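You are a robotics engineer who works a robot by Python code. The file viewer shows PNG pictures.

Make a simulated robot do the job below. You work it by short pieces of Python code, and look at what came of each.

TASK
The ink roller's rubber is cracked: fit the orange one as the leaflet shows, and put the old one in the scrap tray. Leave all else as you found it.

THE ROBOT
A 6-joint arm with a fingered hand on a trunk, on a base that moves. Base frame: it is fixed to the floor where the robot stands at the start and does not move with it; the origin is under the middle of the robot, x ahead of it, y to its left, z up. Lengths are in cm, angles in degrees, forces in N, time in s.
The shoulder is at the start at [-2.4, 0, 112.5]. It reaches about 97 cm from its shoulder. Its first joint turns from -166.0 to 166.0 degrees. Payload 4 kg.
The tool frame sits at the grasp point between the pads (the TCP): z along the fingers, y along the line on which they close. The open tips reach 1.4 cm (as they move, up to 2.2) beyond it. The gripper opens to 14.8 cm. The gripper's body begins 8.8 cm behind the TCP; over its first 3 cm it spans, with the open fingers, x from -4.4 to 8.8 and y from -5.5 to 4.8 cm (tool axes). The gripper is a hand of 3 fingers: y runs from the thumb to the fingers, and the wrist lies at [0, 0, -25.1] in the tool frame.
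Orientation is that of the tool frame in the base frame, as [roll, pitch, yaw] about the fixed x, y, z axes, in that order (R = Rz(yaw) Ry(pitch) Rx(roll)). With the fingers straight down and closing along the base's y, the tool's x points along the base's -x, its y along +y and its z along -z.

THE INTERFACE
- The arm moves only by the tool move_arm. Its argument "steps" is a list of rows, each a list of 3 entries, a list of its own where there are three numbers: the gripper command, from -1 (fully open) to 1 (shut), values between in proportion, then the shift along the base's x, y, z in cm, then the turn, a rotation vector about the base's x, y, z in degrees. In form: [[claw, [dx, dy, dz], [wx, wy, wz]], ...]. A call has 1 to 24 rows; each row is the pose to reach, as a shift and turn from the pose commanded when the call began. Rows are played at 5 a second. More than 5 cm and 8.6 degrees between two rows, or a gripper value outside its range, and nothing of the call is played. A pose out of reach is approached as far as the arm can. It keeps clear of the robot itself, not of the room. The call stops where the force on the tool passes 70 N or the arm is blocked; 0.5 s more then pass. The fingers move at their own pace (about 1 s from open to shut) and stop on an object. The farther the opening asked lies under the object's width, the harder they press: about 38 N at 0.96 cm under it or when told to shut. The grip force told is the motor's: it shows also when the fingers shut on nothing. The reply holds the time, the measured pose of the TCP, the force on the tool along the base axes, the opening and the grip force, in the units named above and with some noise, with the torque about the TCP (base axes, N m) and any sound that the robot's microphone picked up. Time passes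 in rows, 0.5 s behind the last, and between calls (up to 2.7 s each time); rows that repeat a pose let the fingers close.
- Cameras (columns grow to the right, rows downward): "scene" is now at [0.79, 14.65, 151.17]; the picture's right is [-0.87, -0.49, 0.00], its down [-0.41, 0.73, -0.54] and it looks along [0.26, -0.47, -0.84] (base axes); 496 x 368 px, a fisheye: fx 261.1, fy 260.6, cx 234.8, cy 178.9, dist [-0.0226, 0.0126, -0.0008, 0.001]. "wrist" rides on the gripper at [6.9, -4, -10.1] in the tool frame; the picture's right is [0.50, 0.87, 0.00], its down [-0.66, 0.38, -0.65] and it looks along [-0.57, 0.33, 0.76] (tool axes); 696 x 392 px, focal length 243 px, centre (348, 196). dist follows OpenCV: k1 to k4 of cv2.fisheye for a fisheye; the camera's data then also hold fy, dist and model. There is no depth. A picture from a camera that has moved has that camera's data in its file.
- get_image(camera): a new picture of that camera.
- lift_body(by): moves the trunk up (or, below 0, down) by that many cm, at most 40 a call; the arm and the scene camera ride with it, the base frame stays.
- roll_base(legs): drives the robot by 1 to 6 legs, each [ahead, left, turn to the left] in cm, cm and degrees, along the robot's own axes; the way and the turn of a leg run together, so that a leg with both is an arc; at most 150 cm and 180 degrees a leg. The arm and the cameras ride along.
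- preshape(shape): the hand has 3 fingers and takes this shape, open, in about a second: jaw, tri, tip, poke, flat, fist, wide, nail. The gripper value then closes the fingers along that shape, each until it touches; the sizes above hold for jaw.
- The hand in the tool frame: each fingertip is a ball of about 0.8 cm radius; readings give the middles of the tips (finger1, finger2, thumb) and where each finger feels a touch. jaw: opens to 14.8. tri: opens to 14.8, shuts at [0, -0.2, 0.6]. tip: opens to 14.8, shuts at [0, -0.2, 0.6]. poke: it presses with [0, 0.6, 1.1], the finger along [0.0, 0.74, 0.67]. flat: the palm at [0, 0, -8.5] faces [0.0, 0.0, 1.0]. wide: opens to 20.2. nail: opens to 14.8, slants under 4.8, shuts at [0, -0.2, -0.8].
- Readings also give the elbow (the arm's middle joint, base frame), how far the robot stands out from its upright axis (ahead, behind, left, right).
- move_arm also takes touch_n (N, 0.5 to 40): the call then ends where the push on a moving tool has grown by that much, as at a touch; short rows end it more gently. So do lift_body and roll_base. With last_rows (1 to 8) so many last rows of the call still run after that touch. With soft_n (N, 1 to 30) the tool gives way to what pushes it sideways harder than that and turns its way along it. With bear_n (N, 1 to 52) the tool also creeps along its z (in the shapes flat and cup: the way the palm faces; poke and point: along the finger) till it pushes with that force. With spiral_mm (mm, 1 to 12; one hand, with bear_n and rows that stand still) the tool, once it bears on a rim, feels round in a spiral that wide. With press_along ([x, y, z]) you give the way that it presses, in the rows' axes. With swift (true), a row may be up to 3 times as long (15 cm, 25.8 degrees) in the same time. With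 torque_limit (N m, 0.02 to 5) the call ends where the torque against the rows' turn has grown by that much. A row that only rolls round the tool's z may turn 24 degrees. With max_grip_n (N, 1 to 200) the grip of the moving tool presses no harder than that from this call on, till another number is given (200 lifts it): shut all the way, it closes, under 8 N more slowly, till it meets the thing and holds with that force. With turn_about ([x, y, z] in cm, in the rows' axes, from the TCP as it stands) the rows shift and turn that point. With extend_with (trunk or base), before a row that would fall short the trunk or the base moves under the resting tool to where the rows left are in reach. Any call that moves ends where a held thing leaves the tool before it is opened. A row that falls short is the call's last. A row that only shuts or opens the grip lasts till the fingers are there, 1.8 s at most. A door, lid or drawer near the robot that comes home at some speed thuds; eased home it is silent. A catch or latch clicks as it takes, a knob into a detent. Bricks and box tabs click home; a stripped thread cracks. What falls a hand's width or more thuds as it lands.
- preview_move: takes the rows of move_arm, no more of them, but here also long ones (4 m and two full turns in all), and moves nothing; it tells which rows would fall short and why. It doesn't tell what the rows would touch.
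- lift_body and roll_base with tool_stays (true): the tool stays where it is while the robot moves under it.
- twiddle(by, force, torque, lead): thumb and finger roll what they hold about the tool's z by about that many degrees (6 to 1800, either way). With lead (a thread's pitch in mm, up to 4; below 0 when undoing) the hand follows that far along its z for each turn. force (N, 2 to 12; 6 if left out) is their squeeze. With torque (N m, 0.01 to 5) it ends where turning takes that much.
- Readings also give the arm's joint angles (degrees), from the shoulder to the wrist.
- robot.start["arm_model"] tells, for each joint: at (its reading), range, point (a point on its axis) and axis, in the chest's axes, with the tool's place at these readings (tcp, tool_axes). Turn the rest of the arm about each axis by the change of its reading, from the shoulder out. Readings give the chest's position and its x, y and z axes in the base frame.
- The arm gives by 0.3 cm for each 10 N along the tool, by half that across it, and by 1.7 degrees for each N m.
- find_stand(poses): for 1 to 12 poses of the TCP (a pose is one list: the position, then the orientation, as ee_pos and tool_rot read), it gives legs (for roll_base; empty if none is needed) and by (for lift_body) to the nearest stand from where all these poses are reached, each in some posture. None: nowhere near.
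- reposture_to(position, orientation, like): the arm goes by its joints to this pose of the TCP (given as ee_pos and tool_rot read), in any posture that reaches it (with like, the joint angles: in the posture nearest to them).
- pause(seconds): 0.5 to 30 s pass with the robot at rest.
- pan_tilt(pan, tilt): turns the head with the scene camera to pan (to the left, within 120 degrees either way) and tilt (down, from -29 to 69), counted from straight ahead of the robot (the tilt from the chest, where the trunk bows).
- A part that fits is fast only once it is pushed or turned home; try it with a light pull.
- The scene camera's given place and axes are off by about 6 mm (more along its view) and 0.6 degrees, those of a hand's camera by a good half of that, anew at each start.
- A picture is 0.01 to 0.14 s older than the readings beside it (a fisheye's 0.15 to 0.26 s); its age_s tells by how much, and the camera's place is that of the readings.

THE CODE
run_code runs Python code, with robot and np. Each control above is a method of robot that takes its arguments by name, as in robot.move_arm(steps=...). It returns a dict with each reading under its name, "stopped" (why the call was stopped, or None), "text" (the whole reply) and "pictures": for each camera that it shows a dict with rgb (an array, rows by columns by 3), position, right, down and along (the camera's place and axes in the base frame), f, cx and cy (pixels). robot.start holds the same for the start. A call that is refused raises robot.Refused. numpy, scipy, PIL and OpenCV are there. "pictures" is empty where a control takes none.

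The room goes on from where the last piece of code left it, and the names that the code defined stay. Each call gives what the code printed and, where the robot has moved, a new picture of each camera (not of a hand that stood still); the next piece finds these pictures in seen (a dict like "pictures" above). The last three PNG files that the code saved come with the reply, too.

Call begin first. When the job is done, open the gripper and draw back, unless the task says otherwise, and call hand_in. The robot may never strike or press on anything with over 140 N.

Request:
begin()

```text
The code runs in /workdir/runs/start0.
time: 0.0
ee_pos: [11.78, -39.05, 115.81]
tool_rot: [-180.0, 0.1, -180.0]
force: [-0.7, -1.0, 0.5]
ft_torque: [-0.01, -0.04, 0.0]
finger_gap: 14.8
finger_force: 0.2
shape: jaw
fingertips: [[7.1, 4.07, 0.51], [-7.03, 4.14, 0.57], [-0.01, -8.17, 0.63]]
joint angles: [75.2, 4.1, 0.0, 104.0, 7.8, 70.1, -167.7]
elbow: [4.06, -6.24, 148.85]
trunk travel left (down, up): [-27.5, 4.2]
robot x, y, heading: [0.12, -0.27, -0.1]
stands out: [26.0, 27.8, 33.2, 48.2]
chest position: [-5.4, -0.03, 112.98]
chest axes: [[0.9912, 0.0, -0.1322], [0.0, 1.0, 0.0], [0.1322, 0.0, 0.9912]]
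head pan, tilt: [-60.8, 57.4]
at 0 s; pictures: scene, wrist
```

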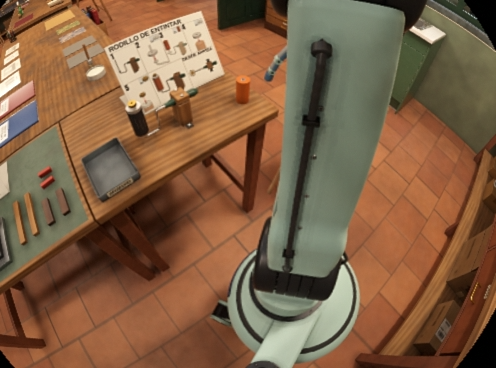

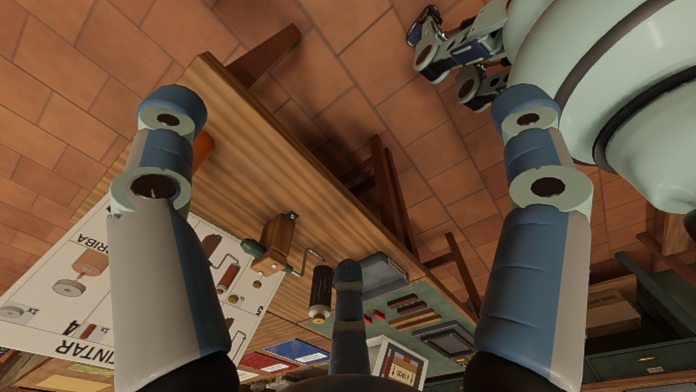

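```python
from PIL import Image
import cv2, json
s=robot.start
for k,v in s.items():
    if k!='pictures': print(k,':',v)
for c,p in s['pictures'].items():
    print(c,{k:v for k,v in p.items() if k!='rgb'})
def save(img,name,box=None,sc=3):
    im=Image.fromarray(img)
    if box: im=im.crop(box)
    im=im.resize((int(im.width*sc),int(im.height*sc)),Image.BICUBIC)
    im.save(name)
save(s['pictures']['scene']['rgb'],'a.png',(60,0,300,210),5)
save(s['pictures']['wrist']['rgb'],'b.png',(0,130,440,392),3)
```

```text
stopped : None
text : time: 0.0
ee_pos: [11.78, -39.05, 115.81]
tool_rot: [-180.0, 0.1, -180.0]
force: [-0.7, -1.0, 0.5]
ft_torque: [-0.01, -0.04, 0.0]
finger_gap: 14.8
finger_force: 0.2
shape: jaw
fingertips: [[7.1, 4.07, 0.51], [-7.03, 4.14, 0.57], [-0.01, -8.17, 0.63]]
joint angles: [75.2, 4.1, 0.0, 104.0, 7.8, 70.1, -167.7]
elbow: [4.06, -6.24, 148.85]
trunk travel left (down, up): [-27.5, 4.2]
robot x, y, heading: [0.12, -0.27, -0.1]
stands out: [26.0, 27.8, 33.2, 48.2]
chest position: [-5.4, -0.03, 112.98]
chest axes: [[0.9912, 0.0, -0.1322], [0.0, 1.0, 0.0], [0.1322, 0.0, 0.9912]]
head pan, tilt: [-60.8, 57.4]
time : 0.0
ee_pos : [11.78, -39.05, 115.81]
tool_rot : [-180.0, 0.1, -180.0]
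force : [-0.7, -1.0, 0.5]
ft_torque : [-0.01, -0.04, 0.0]
finger_gap : 14.8
finger_force : 0.2
shape : jaw
fingertips : [[7.1, 4.07, 0.51], [-7.03, 4.14, 0.57], [-0.01, -8.17, 0.63]]
joint angles : [75.2, 4.1, 0.0, 104.0, 7.8, 70.1, -167.7]
elbow : [4.06, -6.24, 148.85]
trunk travel left (down, up) : [-27.5, 4.2]
robot x, y, heading : [0.12, -0.27, -0.1]
stands out : [26.0, 27.8, 33.2, 48.2]
chest position : [-5.4, -0.03, 112.98]
chest axes : [[0.9912, 0.0, -0.1322], [0.0, 1.0, 0.0], [0.1322, 0.0, 0.9912]]
head pan, tilt : [-60.8, 57.4]
arm_model : {'at': [75.17, 4.07, 0.0, 104.01, 7.83, 70.13, -167.73], 'range': [[-164.0, 164.0], [-84.0, 118.0], [0.0, 0.0], [2.0, 147.0], [-164.0, 164.0], [-115.0, 115.0], [-172.0, 172.0]], 'point': [[3.0, 0.0, -16.75], [3.0, 0.0, 0.0], [3.2, -0.77, 11.2], [4.65, -6.23, 37.08], [7.64, -17.54, 37.26], [13.36, -39.13, 29.97], [14.29, -39.13, 23.03]], 'axis': [[0.0, 0.0, -1.0], [0.9667, 0.2559, 0.0], [0.0, 0.0, 0.0], [0.9667, 0.2559, 0.0], [0.2433, -0.919, -0.3103], [0.9685, 0.2127, 0.1295], [0.1325, -0.0001, -0.9912]], 'slides': [False, False, False, False, False, False, False], 'tcp': [16.68, -39.14, 5.12], 'tool_axes': [[-0.9912, -0.0002, -0.1325], [-0.0002, 1.0, -0.0001], [0.1325, -0.0001, -0.9912]]}
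scene {'position': array([  0.79,  14.65, 151.17]), 'right': array([-0.8725, -0.4886,  0.    ]), 'down': array([-0.4115,  0.7348, -0.5391]), 'along': array([ 0.2634, -0.4704, -0.8422]), 'f': 261.1, 'cx': 234.8, 'cy': 178.9, 'fy': 260.6, 'dist': array([-0.0226,  0.0126, -0.0008,  0.001 ]), 'model': 'fisheye', 'age_s': 0.18}
wrist {'position': array([  4.94, -43.14, 125.78]), 'right': array([-0.5001,  0.866 ,  0.0009]), 'down': array([0.6556, 0.3779, 0.6538]), 'along': array([ 0.5658,  0.3275, -0.7567]), 'f': 242.9, 'cx': 348.0, 'cy': 196.0, 'age_s': 0.102}
at 0 s; pictures: a.png, b.png
```

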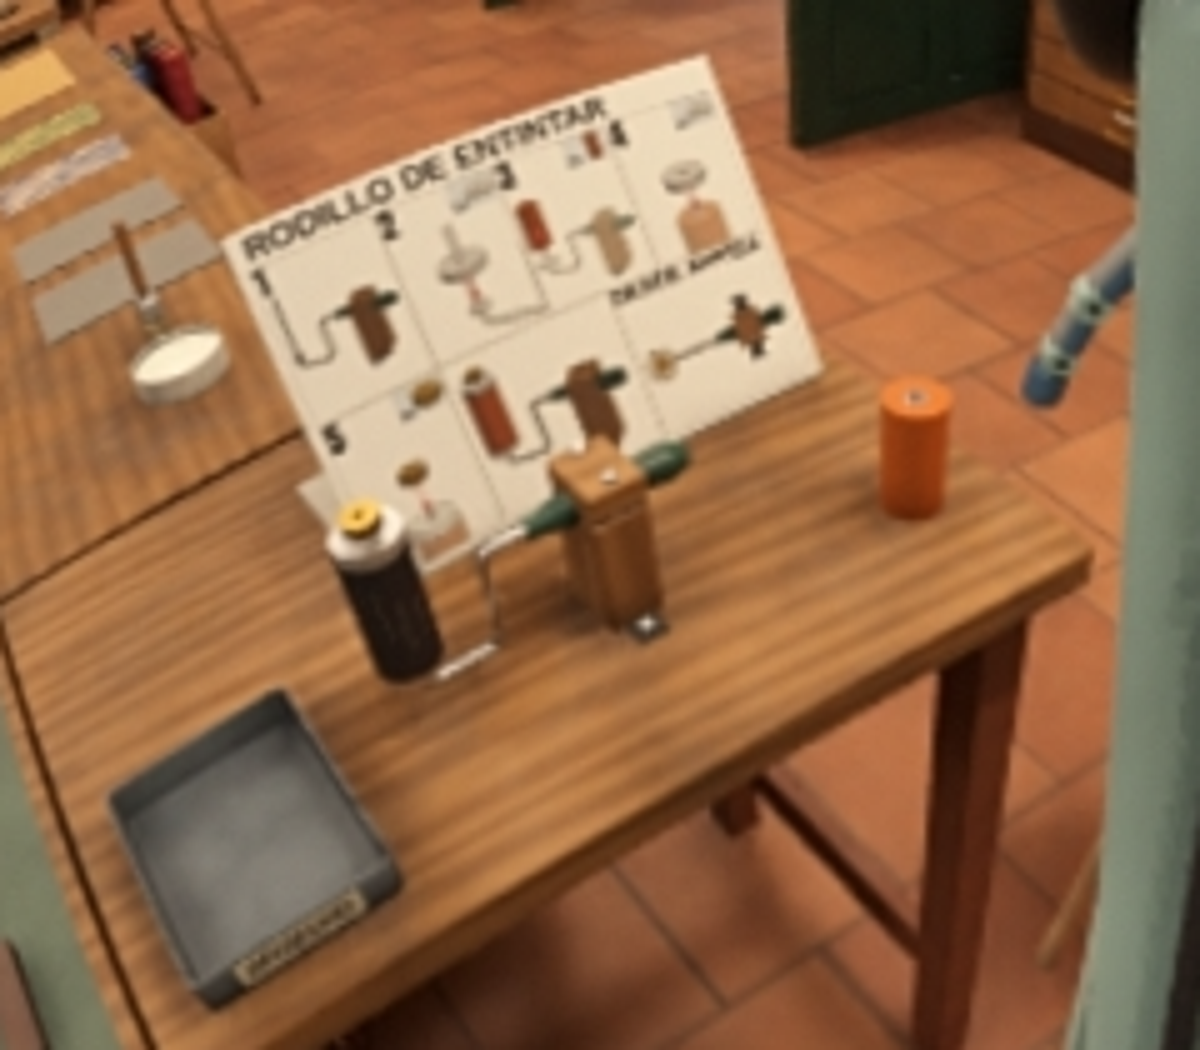

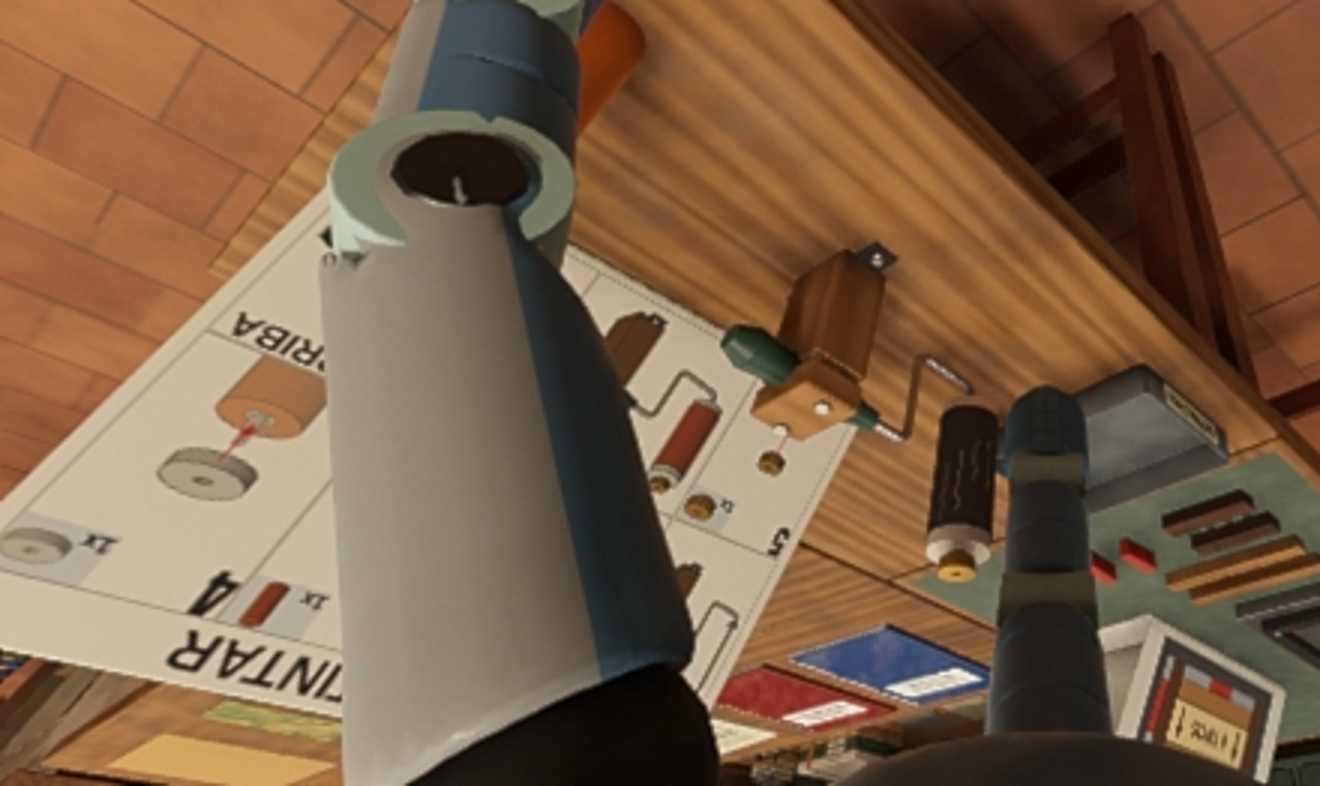

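```python
from scipy.spatial.transform import Rotation as Ro
def ray(p,u,v):
    if p.get('model')=='fisheye':
        K=np.array([[p['f'],0,p['cx']],[0,p['fy'],p['cy']],[0,0,1.]])
        xy=cv2.fisheye.undistortPoints(np.array([[[u,v]]],float),K,np.array(p['dist'],float))[0,0]
    else:
        xy=np.array([(u-p['cx'])/p['f'],(v-p['cy'])/p['f']])
    d=xy[0]*np.array(p['right'])+xy[1]*np.array(p['down'])+np.array(p['along'])
    return np.array(p['position'],float),d/np.linalg.norm(d)
def proj(p,X):
    d=np.array(X,float)-p['position']
    c=np.array([d@p['right'],d@p['down'],d@p['along']])
    if p.get('model')=='fisheye':
        K=np.array([[p['f'],0,p['cx']],[0,p['fy'],p['cy']],[0,0,1.]])
        return cv2.fisheye.distortPoints(np.array([[c[:2]/c[2]]]),K,np.array(p['dist'],float))[0,0]
    return np.array([p['cx']+p['f']*c[0]/c[2],p['cy']+p['f']*c[1]/c[2]])
def tri(*obs):
    A=np.zeros((3,3));b=np.zeros(3);rs=[]
    for p,u,v in obs:
        o,d=ray(p,u,v);M=np.eye(3)-np.outer(d,d);A+=M;b+=M@o;rs.append((o,M))
    X=np.linalg.solve(A,b)
    return X.round(2),[round(float(np.linalg.norm(M@(X-o))),2) for o,M in rs]
def onz(p,u,v,z):
    o,d=ray(p,u,v);return (o+d*(z-o[2])/d[2]).round(2)
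S0=s['pictures']['scene'];W0=s['pictures']['wrist']
def sa(x,y):return (S0,60+x/5-.4,y/5-.4)
def wb(x,y):return (W0,x/3-.33,130+y/3-.33)
print('nut',tri(sa(358,516),wb(957,572)))
print('screw foot',tri(sa(647,622),wb(877,259)))
print('clamp screw',tri(sa(608,475),wb(823,407)))
print('table corner',tri(sa(1090,548),(W0,207,52)))
print('bend',tri(sa(495,648),wb(925,357)))
print('bend2',tri(sa(482,552),wb(903,437)))
print('orange base',tri(sa(912,500),wb(610,40)))
```

```text
nut (array([ 56.47, -20.8 , 103.1 ]), [0.06, 0.06])
screw foot (array([ 46.7 , -34.11,  85.84]), [0.0, 0.0])
clamp screw (array([ 48.51, -34.86,  98.28]), [0.05, 0.05])
table corner (array([ 22.19, -57.52,  84.88]), [0.51, 0.51])
bend (array([ 54.43, -26.33,  87.03]), [0.19, 0.19])
bend2 (array([ 53.97, -27.36,  95.39]), [0.02, 0.02])
orange base (array([ 36.8 , -55.16,  85.74]), [0.19, 0.19])
at 0 s; pictures: none, as the robot has not moved
```

```python
for n,(x,y) in dict(edge1=(1090,548),edge2=(300,1025),back=(830,365),tray1=(208,1008),tray2=(402,890),leafbr=(822,372),leafbl=(400,580),tabback=(2,600),seam=(150,1045)).items():
    print(n,onz(*sa(x,y),85.3))
print('leaf TR',tri(sa(706,55),wb(-60,590)))
r=robot.pan_tilt(pan=-35,tilt=42)
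print(r['text'])
```

```text
edge1 [ 22.59 -57.34  85.3 ]
edge2 [47.29  2.97 85.3 ]
back [ 52.2  -68.85  85.3 ]
tray1 [53.8   5.52 85.3 ]
tray2 [47.72 -7.95 85.3 ]
leafbr [ 52.24 -67.54  85.3 ]
leafbl [ 67.68 -29.55  85.3 ]
tabback [104.73 -11.51  85.3 ]
seam [55.66  9.73 85.3 ]
leaf TR (array([ 65.15, -71.52, 111.82]), [0.72, 0.72])
time: 1.3
ee_pos: [11.78, -39.04, 115.81]
tool_rot: [-180.0, 0.1, -180.0]
force: [-0.3, 0.6, -0.3]
ft_torque: [-0.01, 0.01, 0.02]
finger_gap: 14.8
finger_force: 0.0
shape: jaw
fingertips: [[7.1, 4.07, 0.51], [-7.03, 4.14, 0.57], [-0.01, -8.17, 0.63]]
joint angles: [75.2, 4.1, 0.0, 104.0, 7.8, 70.1, -167.7]
elbow: [4.06, -6.24, 148.85]
trunk travel left (down, up): [-27.5, 4.2]
robot x, y, heading: [0.12, -0.27, -0.1]
stands out: [26.0, 27.8, 36.2, 48.2]
chest position: [-5.4, -0.03, 112.98]
chest axes: [[0.9912, 0.0, -0.1322], [0.0, 1.0, 0.0], [0.1322, 0.0, 0.9912]]
head pan, tilt: [-35.0, 42.0]
at 1 s; pictures: scene, wrist
```

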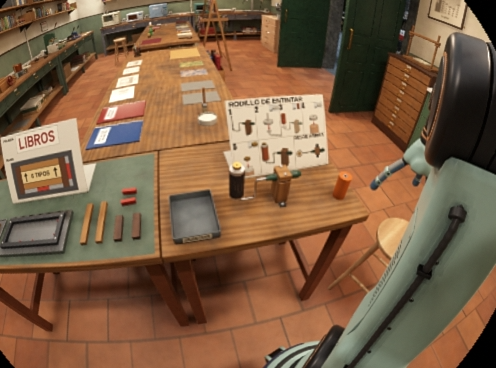

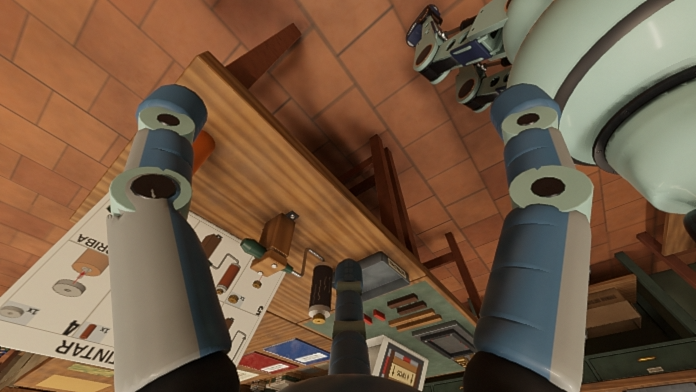

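```python
U=np.array([np.cos(np.radians(-22.3)),np.sin(np.radians(-22.3)),0]);V=np.array([-U[1],U[0],0]);Z=np.array([0,0,1.])
def uvz(u,v,z):return U*u+V*v+Z*z
def touv(X):return np.array([X@U,X@V,X[2]]).round(2)
last=r
def RR(r):return Ro.from_euler('xyz',r['tool_rot'],degrees=True)
def brief(r):
    ks=['time','ee_pos','tool_rot','force','ft_torque','finger_gap','finger_force','joint angles','stopped']
    print({k:r.get(k) for k in ks})
    known=['time','ee_pos','tool_rot','force','ft_torque','finger_gap','finger_force','joint angles','shape','fingertips','elbow','trunk travel','robot x','stands out','chest','head pan']
    for l in r['text'].split('\n'):
        if not any(l.startswith(k) for k in known):print('   >',l)
claw=-1
def plan(pos,R=None,c=None,step=4,ang=7,base=None):
    b=base or last
    p0=np.array(b['ee_pos']);R0=RR(b)
    d=np.array(pos,float)-p0
    w=np.zeros(3) if R is None else (R*R0.inv()).as_rotvec(degrees=True)
    n=int(max(1,np.ceil(np.linalg.norm(d)/step),np.ceil(np.linalg.norm(w)/ang)))
    c=claw if c is None else c
    return [[c,(d*i/n).tolist(),(w*i/n).tolist()] for i in range(1,n+1)]
def mv(rows,q=False,**kw):
    global last,claw
    last=robot.move_arm(steps=rows,**kw);claw=rows[-1][0]
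    if not q or last['stopped']:brief(last)
    return last
def goto(pos,R=None,c=None,step=4,ang=7,hold=0,q=False,**kw):
    while True:
        rows=plan(pos,R,c,step,ang)
        if len(rows)+hold<=24:
            return mv(rows+[rows[-1]]*hold,q,**kw)
        r=mv(rows[:20],True,**kw)
        if r['stopped']:return r
def rel(d,c=None,w=(0,0,0),step=4,hold=0,q=False,**kw):
    d=np.array(d,float);w=np.array(w,float)
    n=int(max(1,np.ceil(np.linalg.norm(d)/step-1e-9),np.ceil(np.linalg.norm(w)/7)))
    c=claw if c is None else c
    rows=[[c,(d*i/n).tolist(),(w*i/n).tolist()] for i in range(1,n+1)]
    return mv(rows+[rows[-1]]*hold,q,**kw)
Rdown=Ro.from_matrix(np.diag([-1,1,-1.]))
def Rd(yaw):return Ro.from_euler('z',yaw,degrees=True)*Rdown
CAMP=np.array([6.9,-4,-10.1])
def img(c='wrist'):
    r=robot.get_image(camera=c);return r['pictures'][c]
R=Ro.from_rotvec(-V*12,degrees=True)*Rd(-52.3)
print(R.apply([-0.57,0.33,0.76]))
pos=uvz(52,-22,124)-R.apply(CAMP);print(pos)
print(robot.preview_move(steps=plan(pos,R))['text'])
```

```text
[ 0.74255293 -0.30369104 -0.60645437]
[ 48.92890532 -43.83035768 115.77892458]
every row is in reach
fingertips at the last pose, as now bent (base frame): [[48.0, -35.9, 114.3], [56.5, -47.0, 116.9], [42.7, -49.0, 114.3]]
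at 1 s; pictures: scene, wrist
```

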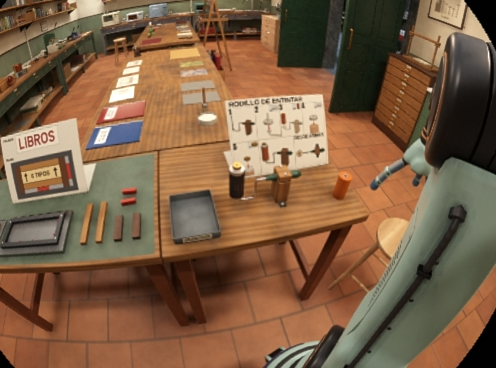

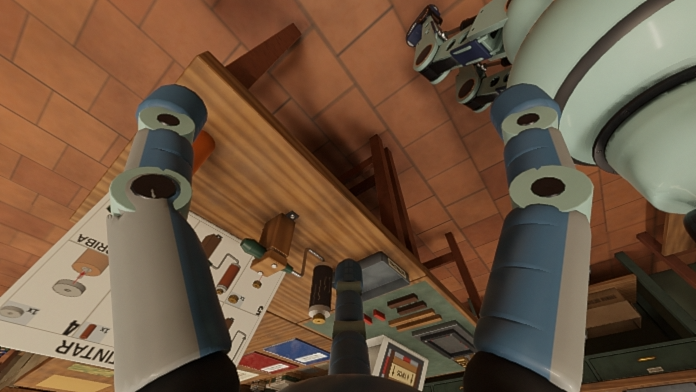

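```python
r=goto(pos,R,hold=2)
W1=img();save(W1['rgb'][::-1,::-1].copy(),'a.png',None,2.2)
```

```text
{'time': 3.9, 'ee_pos': [49.19, -43.98, 115.79], 'tool_rot': [174.0, 10.2, 126.9], 'force': [0.0, -0.2, -0.7], 'ft_torque': [0.0, -0.03, 0.0], 'finger_gap': 14.8, 'finger_force': 0.1, 'joint angles': [44.4, 37.8, 0.0, 47.6, 9.6, 78.3, -82.1], 'stopped': None}
   > mean force: [0.81, -0.01, 0.55]
   > joints allow a turn about the tool's z of: [250.0, -90.0]
at 4 s; pictures: scene, wrist, a.png
```

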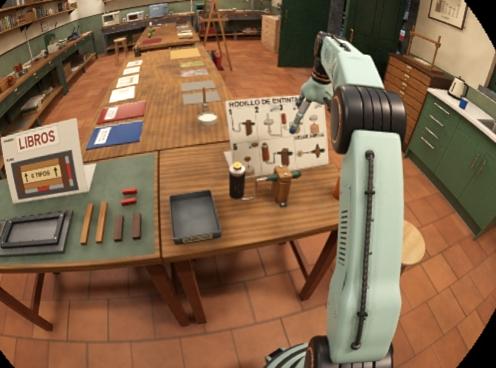

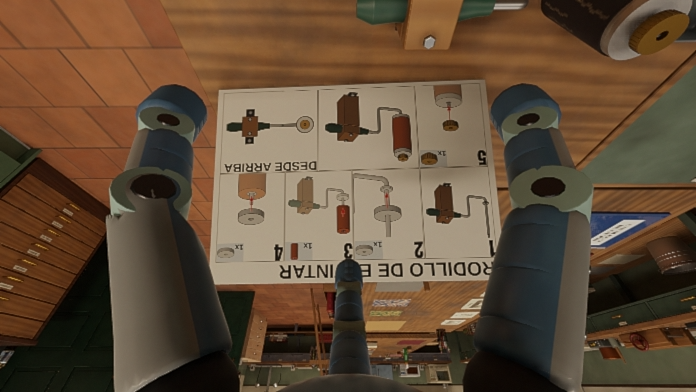

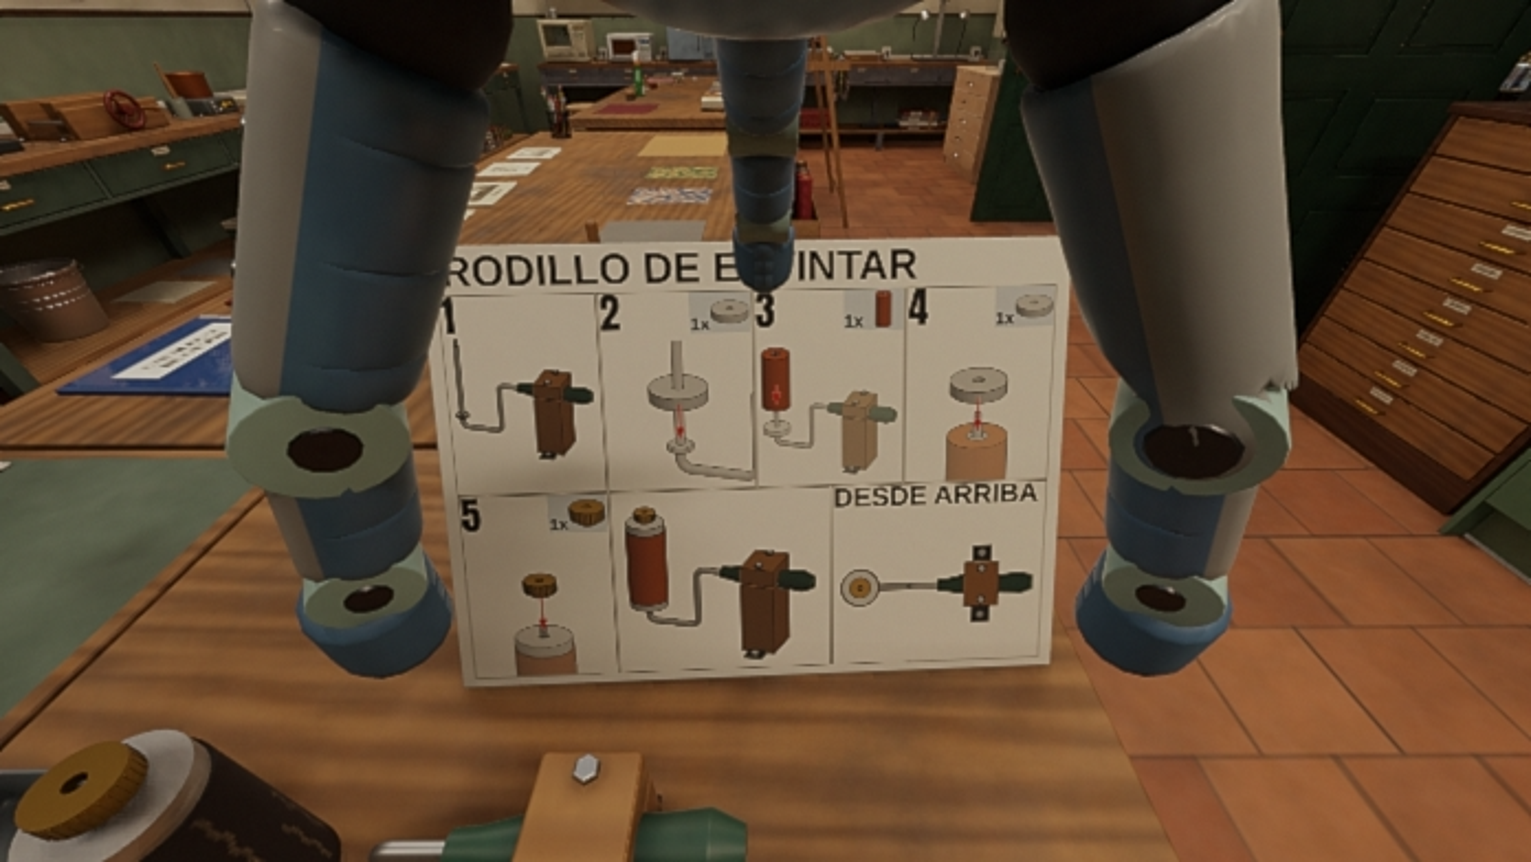

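```python
save(W1['rgb'][::-1,::-1].copy(),'a.png',(195,105,490,315),5)
```

```text
at 4 s; pictures: a.png
```

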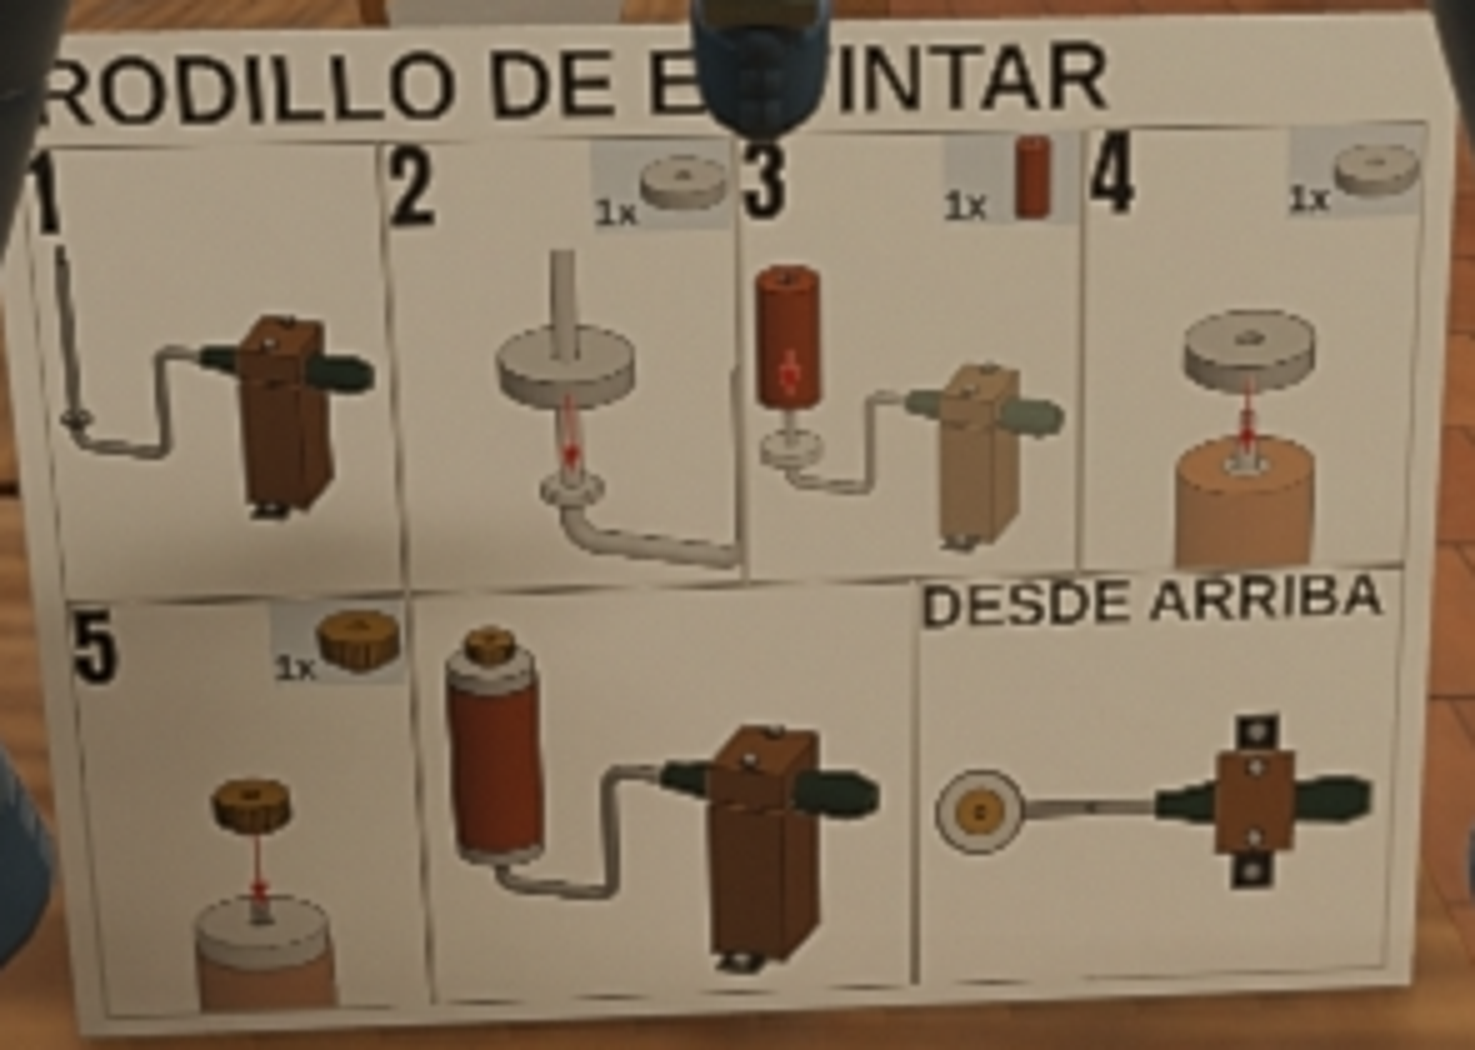

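```python
N0=np.array([56.47,-20.8,103.1])
r=goto(N0+[0,0,12],Rd(-52.3),hold=2)
Wa=img()
r=goto(N0+[0,0,4],Rd(-52.3),hold=2)
Wb=img()
save(Wa['rgb'],'a.png',(248,20,448,220),5);save(Wb['rgb'],'b.png',(248,20,448,220),5)
print(proj(Wa,N0),proj(Wb,N0))
```

```text
{'time': 6.1, 'ee_pos': [56.24, -21.02, 115.42], 'tool_rot': [179.9, -0.1, 128.0], 'force': [1.3, 0.2, 0.5], 'ft_torque': [-0.01, 0.01, -0.03], 'finger_gap': 14.8, 'finger_force': 0.1, 'joint angles': [21.1, 34.2, 0.0, 51.4, 2.8, 87.2, -58.9], 'stopped': None}
   > mean force: [0.21, 0.48, 0.18]
   > joints allow a turn about the tool's z of: [230.0, -110.0]
{'time': 7.2, 'ee_pos': [56.56, -20.8, 106.61], 'tool_rot': [179.8, -0.1, 128.0], 'force': [0.3, -0.6, -0.5], 'ft_torque': [-0.02, 0.0, 0.02], 'finger_gap': 14.8, 'finger_force': 0.1, 'joint angles': [20.4, 35.6, 0.0, 63.1, 2.8, 74.0, -58.9], 'stopped': None}
   > mean force: [0.36, -0.32, -0.84]
   > joints allow a turn about the tool's z of: [230.0, -110.0]
[351.92389243 103.23216273] [347.66051973 150.61663128]
at 7 s; pictures: scene, wrist, a.png, b.png
```

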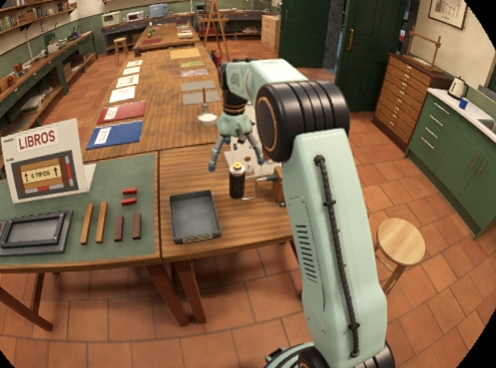

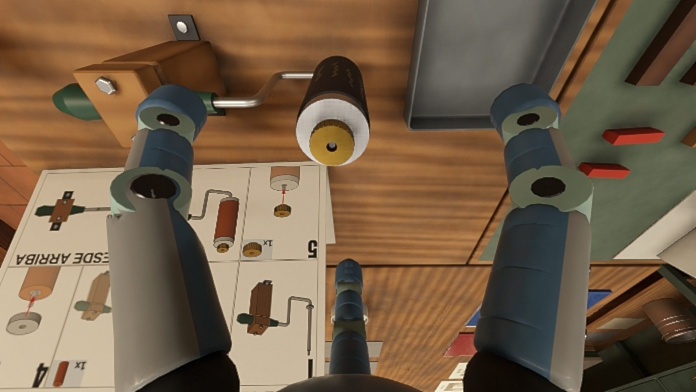

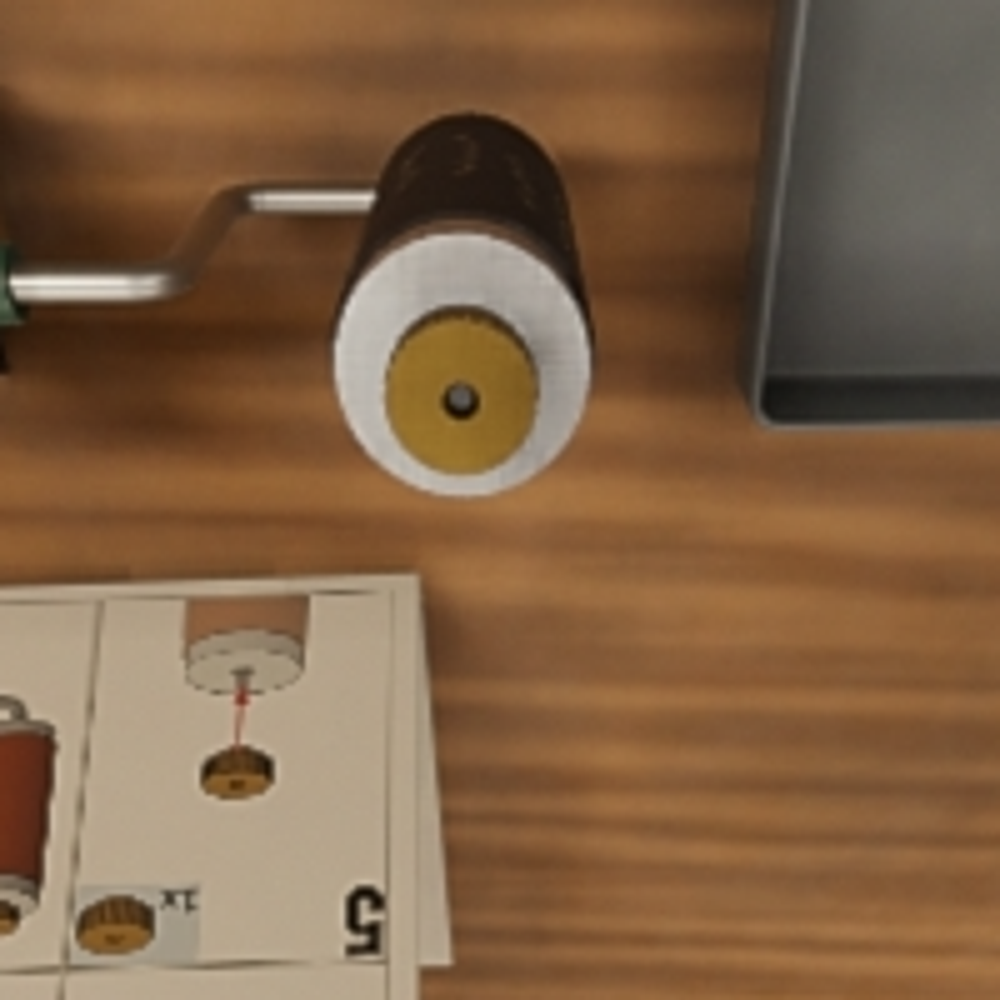

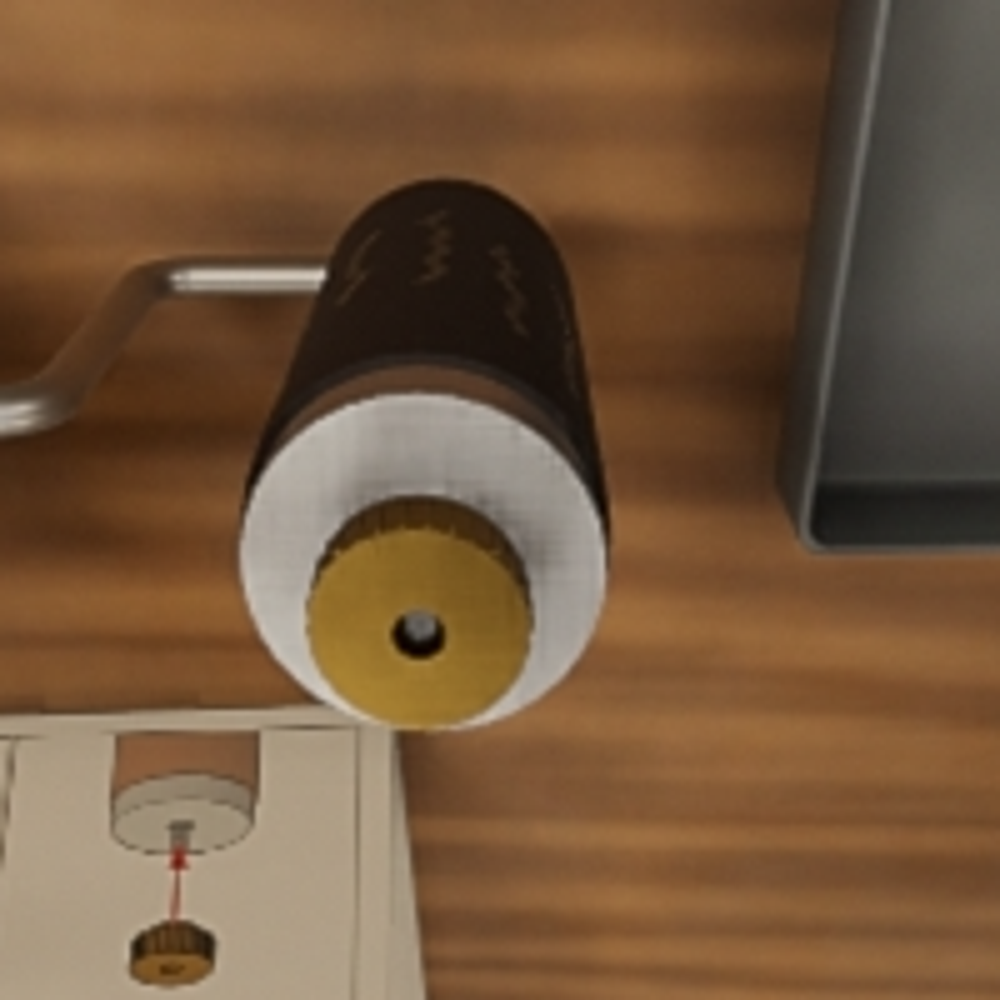

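```python
views=[]
def snap():
    r=robot.get_image(camera='wrist');p=r['pictures']['wrist']
    p=dict(p);p['ee']=np.array(r['ee_pos']) if 'ee_pos' in r else None;p['rot']=r.get('tool_rot')
    return p
r=robot.pause(seconds=1);brief(r);last=r
p=snap();print(p['ee'],p['rot'],p['position']);views.append(p)
print(robot.get_image(camera='wrist')['text'])
```

```text
{'time': 8.2, 'ee_pos': [56.55, -20.8, 106.62], 'tool_rot': [179.8, -0.1, 128.0], 'force': [0.5, -0.1, -0.5], 'ft_torque': [0.01, -0.03, -0.01], 'finger_gap': 14.8, 'finger_force': 0.0, 'joint angles': [20.4, 35.6, 0.0, 63.2, 2.8, 74.0, -58.9], 'stopped': None}
   > mean force: [0.18, 0.16, 0.05]
None None [ 49.2  -17.86 116.5 ]
taken
at 8 s; pictures: scene, wrist
```

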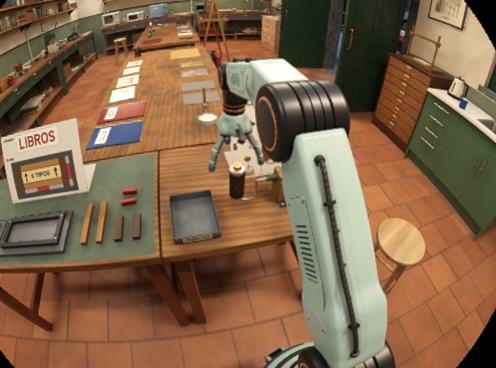

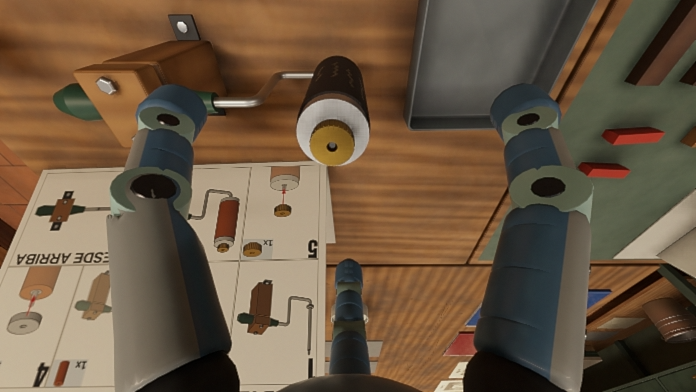

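```python
def snap():
    p=dict(robot.get_image(camera='wrist')['pictures']['wrist']);p['ee']=np.array(last['ee_pos']);p['R']=RR(last);return p
views=[snap()]
C=np.array([56.2,-21.5,106.5])
for yaw in [-112,-172,-232]:
    r=goto(C,Rd(yaw),hold=3,q=True);print(r['ee_pos'],r['tool_rot'],r['joint angles']);views.append(snap())
goto(C,Rd(-112),q=True)
for yaw in [8,-52.3]:
    r=goto(C,Rd(yaw),hold=3,q=True);print(r['ee_pos'],r['tool_rot'],r['joint angles']);views.append(snap())
def sheet(ims,name,cols=3):
    h,w=ims[0].shape[:2];rows=(len(ims)+cols-1)//cols
    o=np.zeros((rows*h,cols*w,3),np.uint8)
    for i,m in enumerate(ims):o[(i//cols)*h:(i//cols+1)*h,(i%cols)*w:(i%cols+1)*w]=m
    Image.fromarray(o).save(name)
def crop(p,box,sc):return cv2.resize(p['rgb'][box[1]:box[3],box[0]:box[2]],None,fx=sc,fy=sc,interpolation=cv2.INTER_CUBIC)
sheet([crop(p,(288,85,408,205),4) for p in views],'a.png')
```

```text
[56.2, -21.16, 106.54] [-179.6, 0.3, 67.5] [20.8, 35.6, 0.0, 63.1, 2.5, 74.6, 1.2]
[56.15, -21.48, 106.52] [179.6, 0.1, 8.5] [21.0, 35.4, 0.0, 63.5, 2.4, 73.8, 60.1]
[56.08, -21.49, 106.58] [-179.9, -0.1, -52.5] [21.2, 35.2, 0.0, 63.9, 2.8, 73.7, 120.6]
[56.36, -21.61, 106.32] [180.0, 0.5, -172.4] [21.3, 35.9, 0.0, 63.2, 3.1, 73.6, -119.5]
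[56.27, -21.5, 106.49] [179.7, -0.5, 127.7] [21.2, 36.0, 0.0, 62.6, 3.2, 74.7, -59.7]
at 27 s; pictures: scene, wrist, a.png
```

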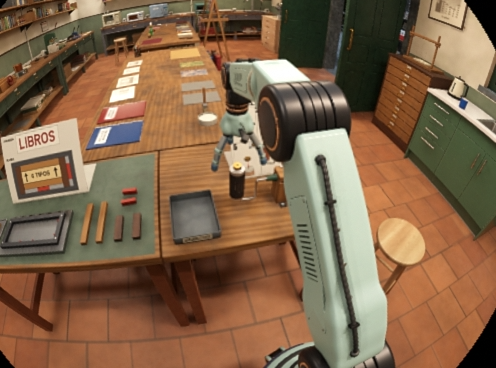

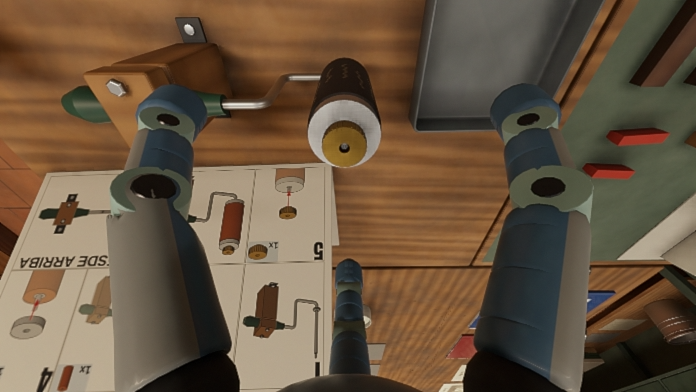

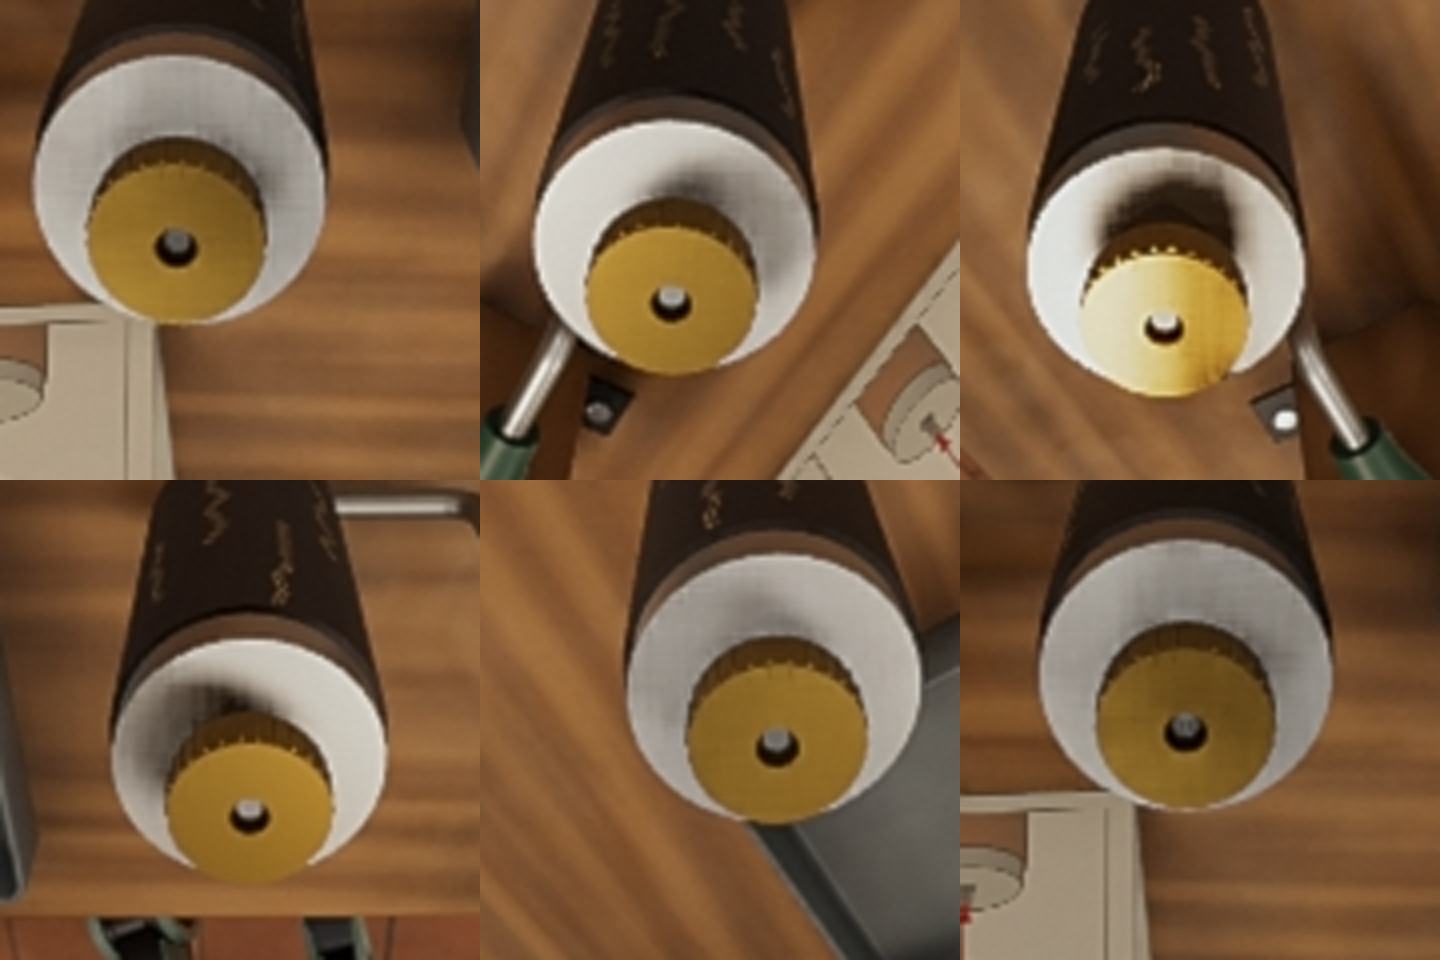

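```python
from scipy.optimize import least_squares
allv=views+[dict(Wa),dict(W1),dict(W0)]
hole=[(288+176/4,85+247/4),(288+191/4,85+302/4),(288+203/4,85+325/4),(288+250/4,85+335/4),(288+297/4,85+267/4),(288+226/4,85+252/4),(248+461/5,20+400/5),(661.9,36.1),(319,320.7)]
print(tri(*[(p,*h) for p,h in zip(allv,hole)]))
mask=np.full((392,696),255,np.uint8)
cv2.fillPoly(mask,[np.array([(130,80),(212,80),(205,220),(245,392),(100,392),(100,180)]),np.array([(485,80),(565,80),(600,180),(595,392),(455,392),(490,220)]),np.array([(328,252),(368,252),(372,370),(410,392),(290,392),(325,370)])],0)
sift=cv2.SIFT_create(contrastThreshold=0.02)
def feats(p):
    g=cv2.cvtColor(cv2.resize(p['rgb'],None,fx=2,fy=2,interpolation=cv2.INTER_CUBIC),cv2.COLOR_RGB2GRAY)
    k,d=sift.detectAndCompute(g,cv2.resize(mask,None,fx=2,fy=2,interpolation=cv2.INTER_NEAREST))
    return np.array([(np.array(x.pt)+.25)/2 for x in k]),d
F=[feats(p) for p in allv]
bf=cv2.BFMatcher();M=[]
for i in range(len(allv)):
    for j in range(i+1,len(allv)):
        n=0
        for a,b in bf.knnMatch(F[i][1],F[j][1],k=2):
            if a.distance<0.7*b.distance:
                pa,pb=F[i][0][a.queryIdx],F[j][0][a.trainIdx]
                if np.linalg.norm(allv[i]['position']-allv[j]['position'])<3:continue
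                X,e=tri((allv[i],*pa),(allv[j],*pb))
                dist=np.linalg.norm(X-allv[i]['position'])
                if (X-allv[i]['position'])@allv[i]['along']>5 and e[0]/dist<0.015:M.append((i,j,pa,pb));n+=1
        if n:print(i,j,n,end='; ')
print(len(M))
```

```text
(array([ 55.5 , -21.43, 103.87]), [0.04, 0.07, 0.12, 0.07, 0.21, 0.14, 0.13, 0.34, 0.29])
0 1 74; 0 2 23; 0 3 6; 0 4 39; 0 6 373; 0 7 77; 0 8 74; 1 2 60; 1 3 7; 1 4 13; 1 5 67; 1 6 57; 1 7 27; 1 8 24; 2 3 29; 2 4 20; 2 5 18; 2 6 10; 2 7 8; 2 8 11; 3 4 1; 3 5 6; 3 6 2; 3 7 3; 4 5 37; 4 6 39; 4 7 17; 4 8 52; 5 6 314; 5 7 62; 5 8 73; 6 7 161; 6 8 94; 7 8 33; 1911
at 27 s; pictures: none, as the robot has not moved
```

```python
def Rc(p):return np.array([p['right'],p['down'],p['along']]).T
def fix(p,x,e=np.zeros(6)):
    q=dict(p);R=Ro.from_matrix(Rc(p)).as_matrix()
    R2=Ro.from_rotvec(e[3:],degrees=True).as_matrix()@R@Ro.from_rotvec(x[3:6],degrees=True).as_matrix()
    q['position']=p['position']+R@x[:3]+e[:3];q['right'],q['down'],q['along']=R2.T
    if len(x)>6:q['f']=p['f']*(1+x[6])
    return q
I=np.array([m[0] for m in M]);J=np.array([m[1] for m in M]);PA=np.array([m[2] for m in M]);PB=np.array([m[3] for m in M])
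def rays(qs,idx,P):
    O=np.array([q['position'] for q in qs])[idx];R=np.array([Rc(q) for q in qs])[idx];f=qs[0]['f']
    d=np.einsum('nij,nj->ni',R,np.c_[(P[:,0]-348)/f,(P[:,1]-196)/f,np.ones(len(P))])
    return O,d/np.linalg.norm(d,axis=1)[:,None]
def res(z):
    x=z[:7];X=z[7:10];E=z[10:].reshape(-1,6)
    qs=[fix(p,x,e) for p,e in zip(allv,E)]
    o1,d1=rays(qs,I,PA);o2,d2=rays(qs,J,PB)
    b=o2-o1;b/=np.linalg.norm(b,axis=1)[:,None]
    n1=np.cross(b,d1);n2=np.cross(b,d2)
    e=np.einsum('ni,ni->n',n1,d2)/np.sqrt((n1**2).sum(1)+(n2**2).sum(1))*243
    e=e/0.4; e=np.sign(e)*np.sqrt(2*np.log1p(e**2/2))
    h=np.concatenate([(proj(q,X)-hh)/0.3 for q,hh in zip(qs,hole)])
    return np.r_[e*0.7,h,x[:3]/0.3,x[3:6]/0.4,x[6]/0.003,(E[:,:3]/0.04).ravel(),(E[:,3:]/0.1).ravel()]
z0=np.r_[np.zeros(7),55.5,-21.43,103.87,np.zeros(6*len(allv))]
sol=least_squares(res,z0,x_scale='jac')
cal=sol.x[:7];print(cal.round(3),sol.x[7:10].round(2));print(sol.x[10:].reshape(-1,6).round(2))
cov=np.linalg.inv(sol.jac.T@sol.jac);print(np.sqrt(np.diag(cov))[:10].round(3));print(np.median(abs(sol.fun[:len(M)])))
```

```text
[-0.072 -0.167 -0.26   0.139  0.057  0.202  0.   ] [ 55.41 -21.4  103.59]
[[ 0.03  0.03  0.06 -0.04 -0.03  0.03]
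 [-0.01 -0.   -0.01 -0.02  0.04 -0.05]
 [ 0.    0.02  0.02 -0.02 -0.06  0.02]
 [-0.05 -0.02  0.04  0.02  0.1   0.03]
 [ 0.04 -0.06 -0.   -0.01 -0.01 -0.01]
 [-0.03 -0.02 -0.06  0.03  0.06 -0.11]
 [ 0.02  0.06 -0.    0.05 -0.05 -0.04]
 [-0.01 -0.01 -0.05  0.03  0.08  0.13]
 [ 0.   -0.    0.01 -0.07 -0.03 -0.  ]]
[0.025 0.154 0.174 0.06  0.073 0.084 0.002 0.022 0.021 0.235]
0.201843581080933
at 27 s; pictures: none, as the robot has not moved
```

```python
AX=np.array([55.41,-21.40,0]);axu,axv,_=touv(AX);print(axu,axv)
def snap():
    p=dict(robot.get_image(camera='wrist')['pictures']['wrist']);p['ee']=np.array(last['ee_pos']);p['R']=RR(last)
    q=fix(p,cal);q['raw']=p;return q
goto(C+[0,0,4],q=True)
R=Ro.from_rotvec(-V*40,degrees=True)*Rd(-52.3)
pos=uvz(axu-22,axv,110)-R.apply(CAMP);print(touv(pos))
print(robot.preview_move(steps=plan(pos,R))['text'])
pos2=uvz(axu-22,axv,101)-R.apply(CAMP);print(touv(pos2))
print(robot.preview_move(steps=plan(pos2,R))['text'])
```

```text
59.39 1.23
[ 49.99   1.24 107.39]
every row is in reach
fingertips at the last pose, as now bent (base frame): [[46.9, -10.4, 104.2], [52.9, -20.5, 112.1], [41.5, -23.6, 104.2]]
[49.99  1.24 98.39]
every row is in reach
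fingertips at the last pose, as now bent (base frame): [[46.9, -10.4, 95.2], [52.9, -20.5, 103.1], [41.5, -23.6, 95.2]]
at 27 s; pictures: scene, wrist
```

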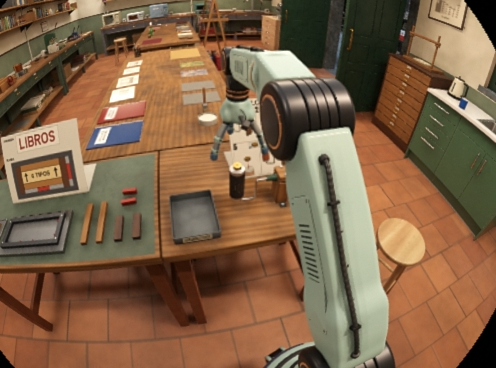

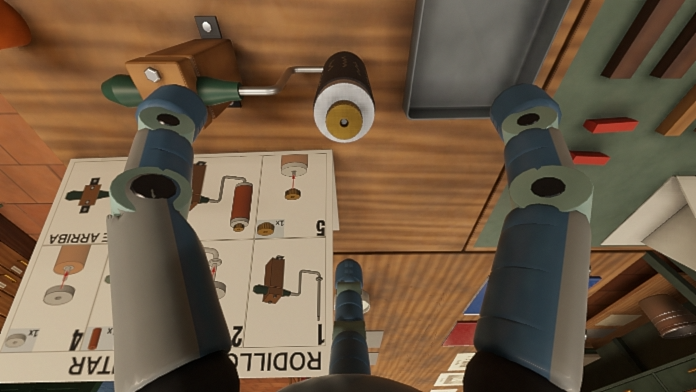

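```python
pos=uvz(axu-26,axv,111)-R.apply(CAMP);pos2=uvz(axu-26,axv,100)-R.apply(CAMP)
goto(pos,R,q=True);goto(pos2,R,hold=3)
Ws=snap();save(Ws['rgb'][::-1,::-1].copy(),'a.png',(248,120,448,300),6)
```

```text
{'time': 30.3, 'ee_pos': [43.17, -16.4, 97.41], 'tool_rot': [157.0, 33.8, 120.9], 'force': [-0.8, 0.6, 0.4], 'ft_torque': [-0.03, 0.01, 0.0], 'finger_gap': 14.8, 'finger_force': 0.0, 'joint angles': [19.1, 11.1, 0.0, 138.6, -0.1, -16.9, -55.9], 'stopped': None}
   > mean force: [0.26, 0.01, -0.32]
   > joints allow a turn about the tool's z of: [230.0, -120.0]
at 30 s; pictures: scene, wrist, a.png
```

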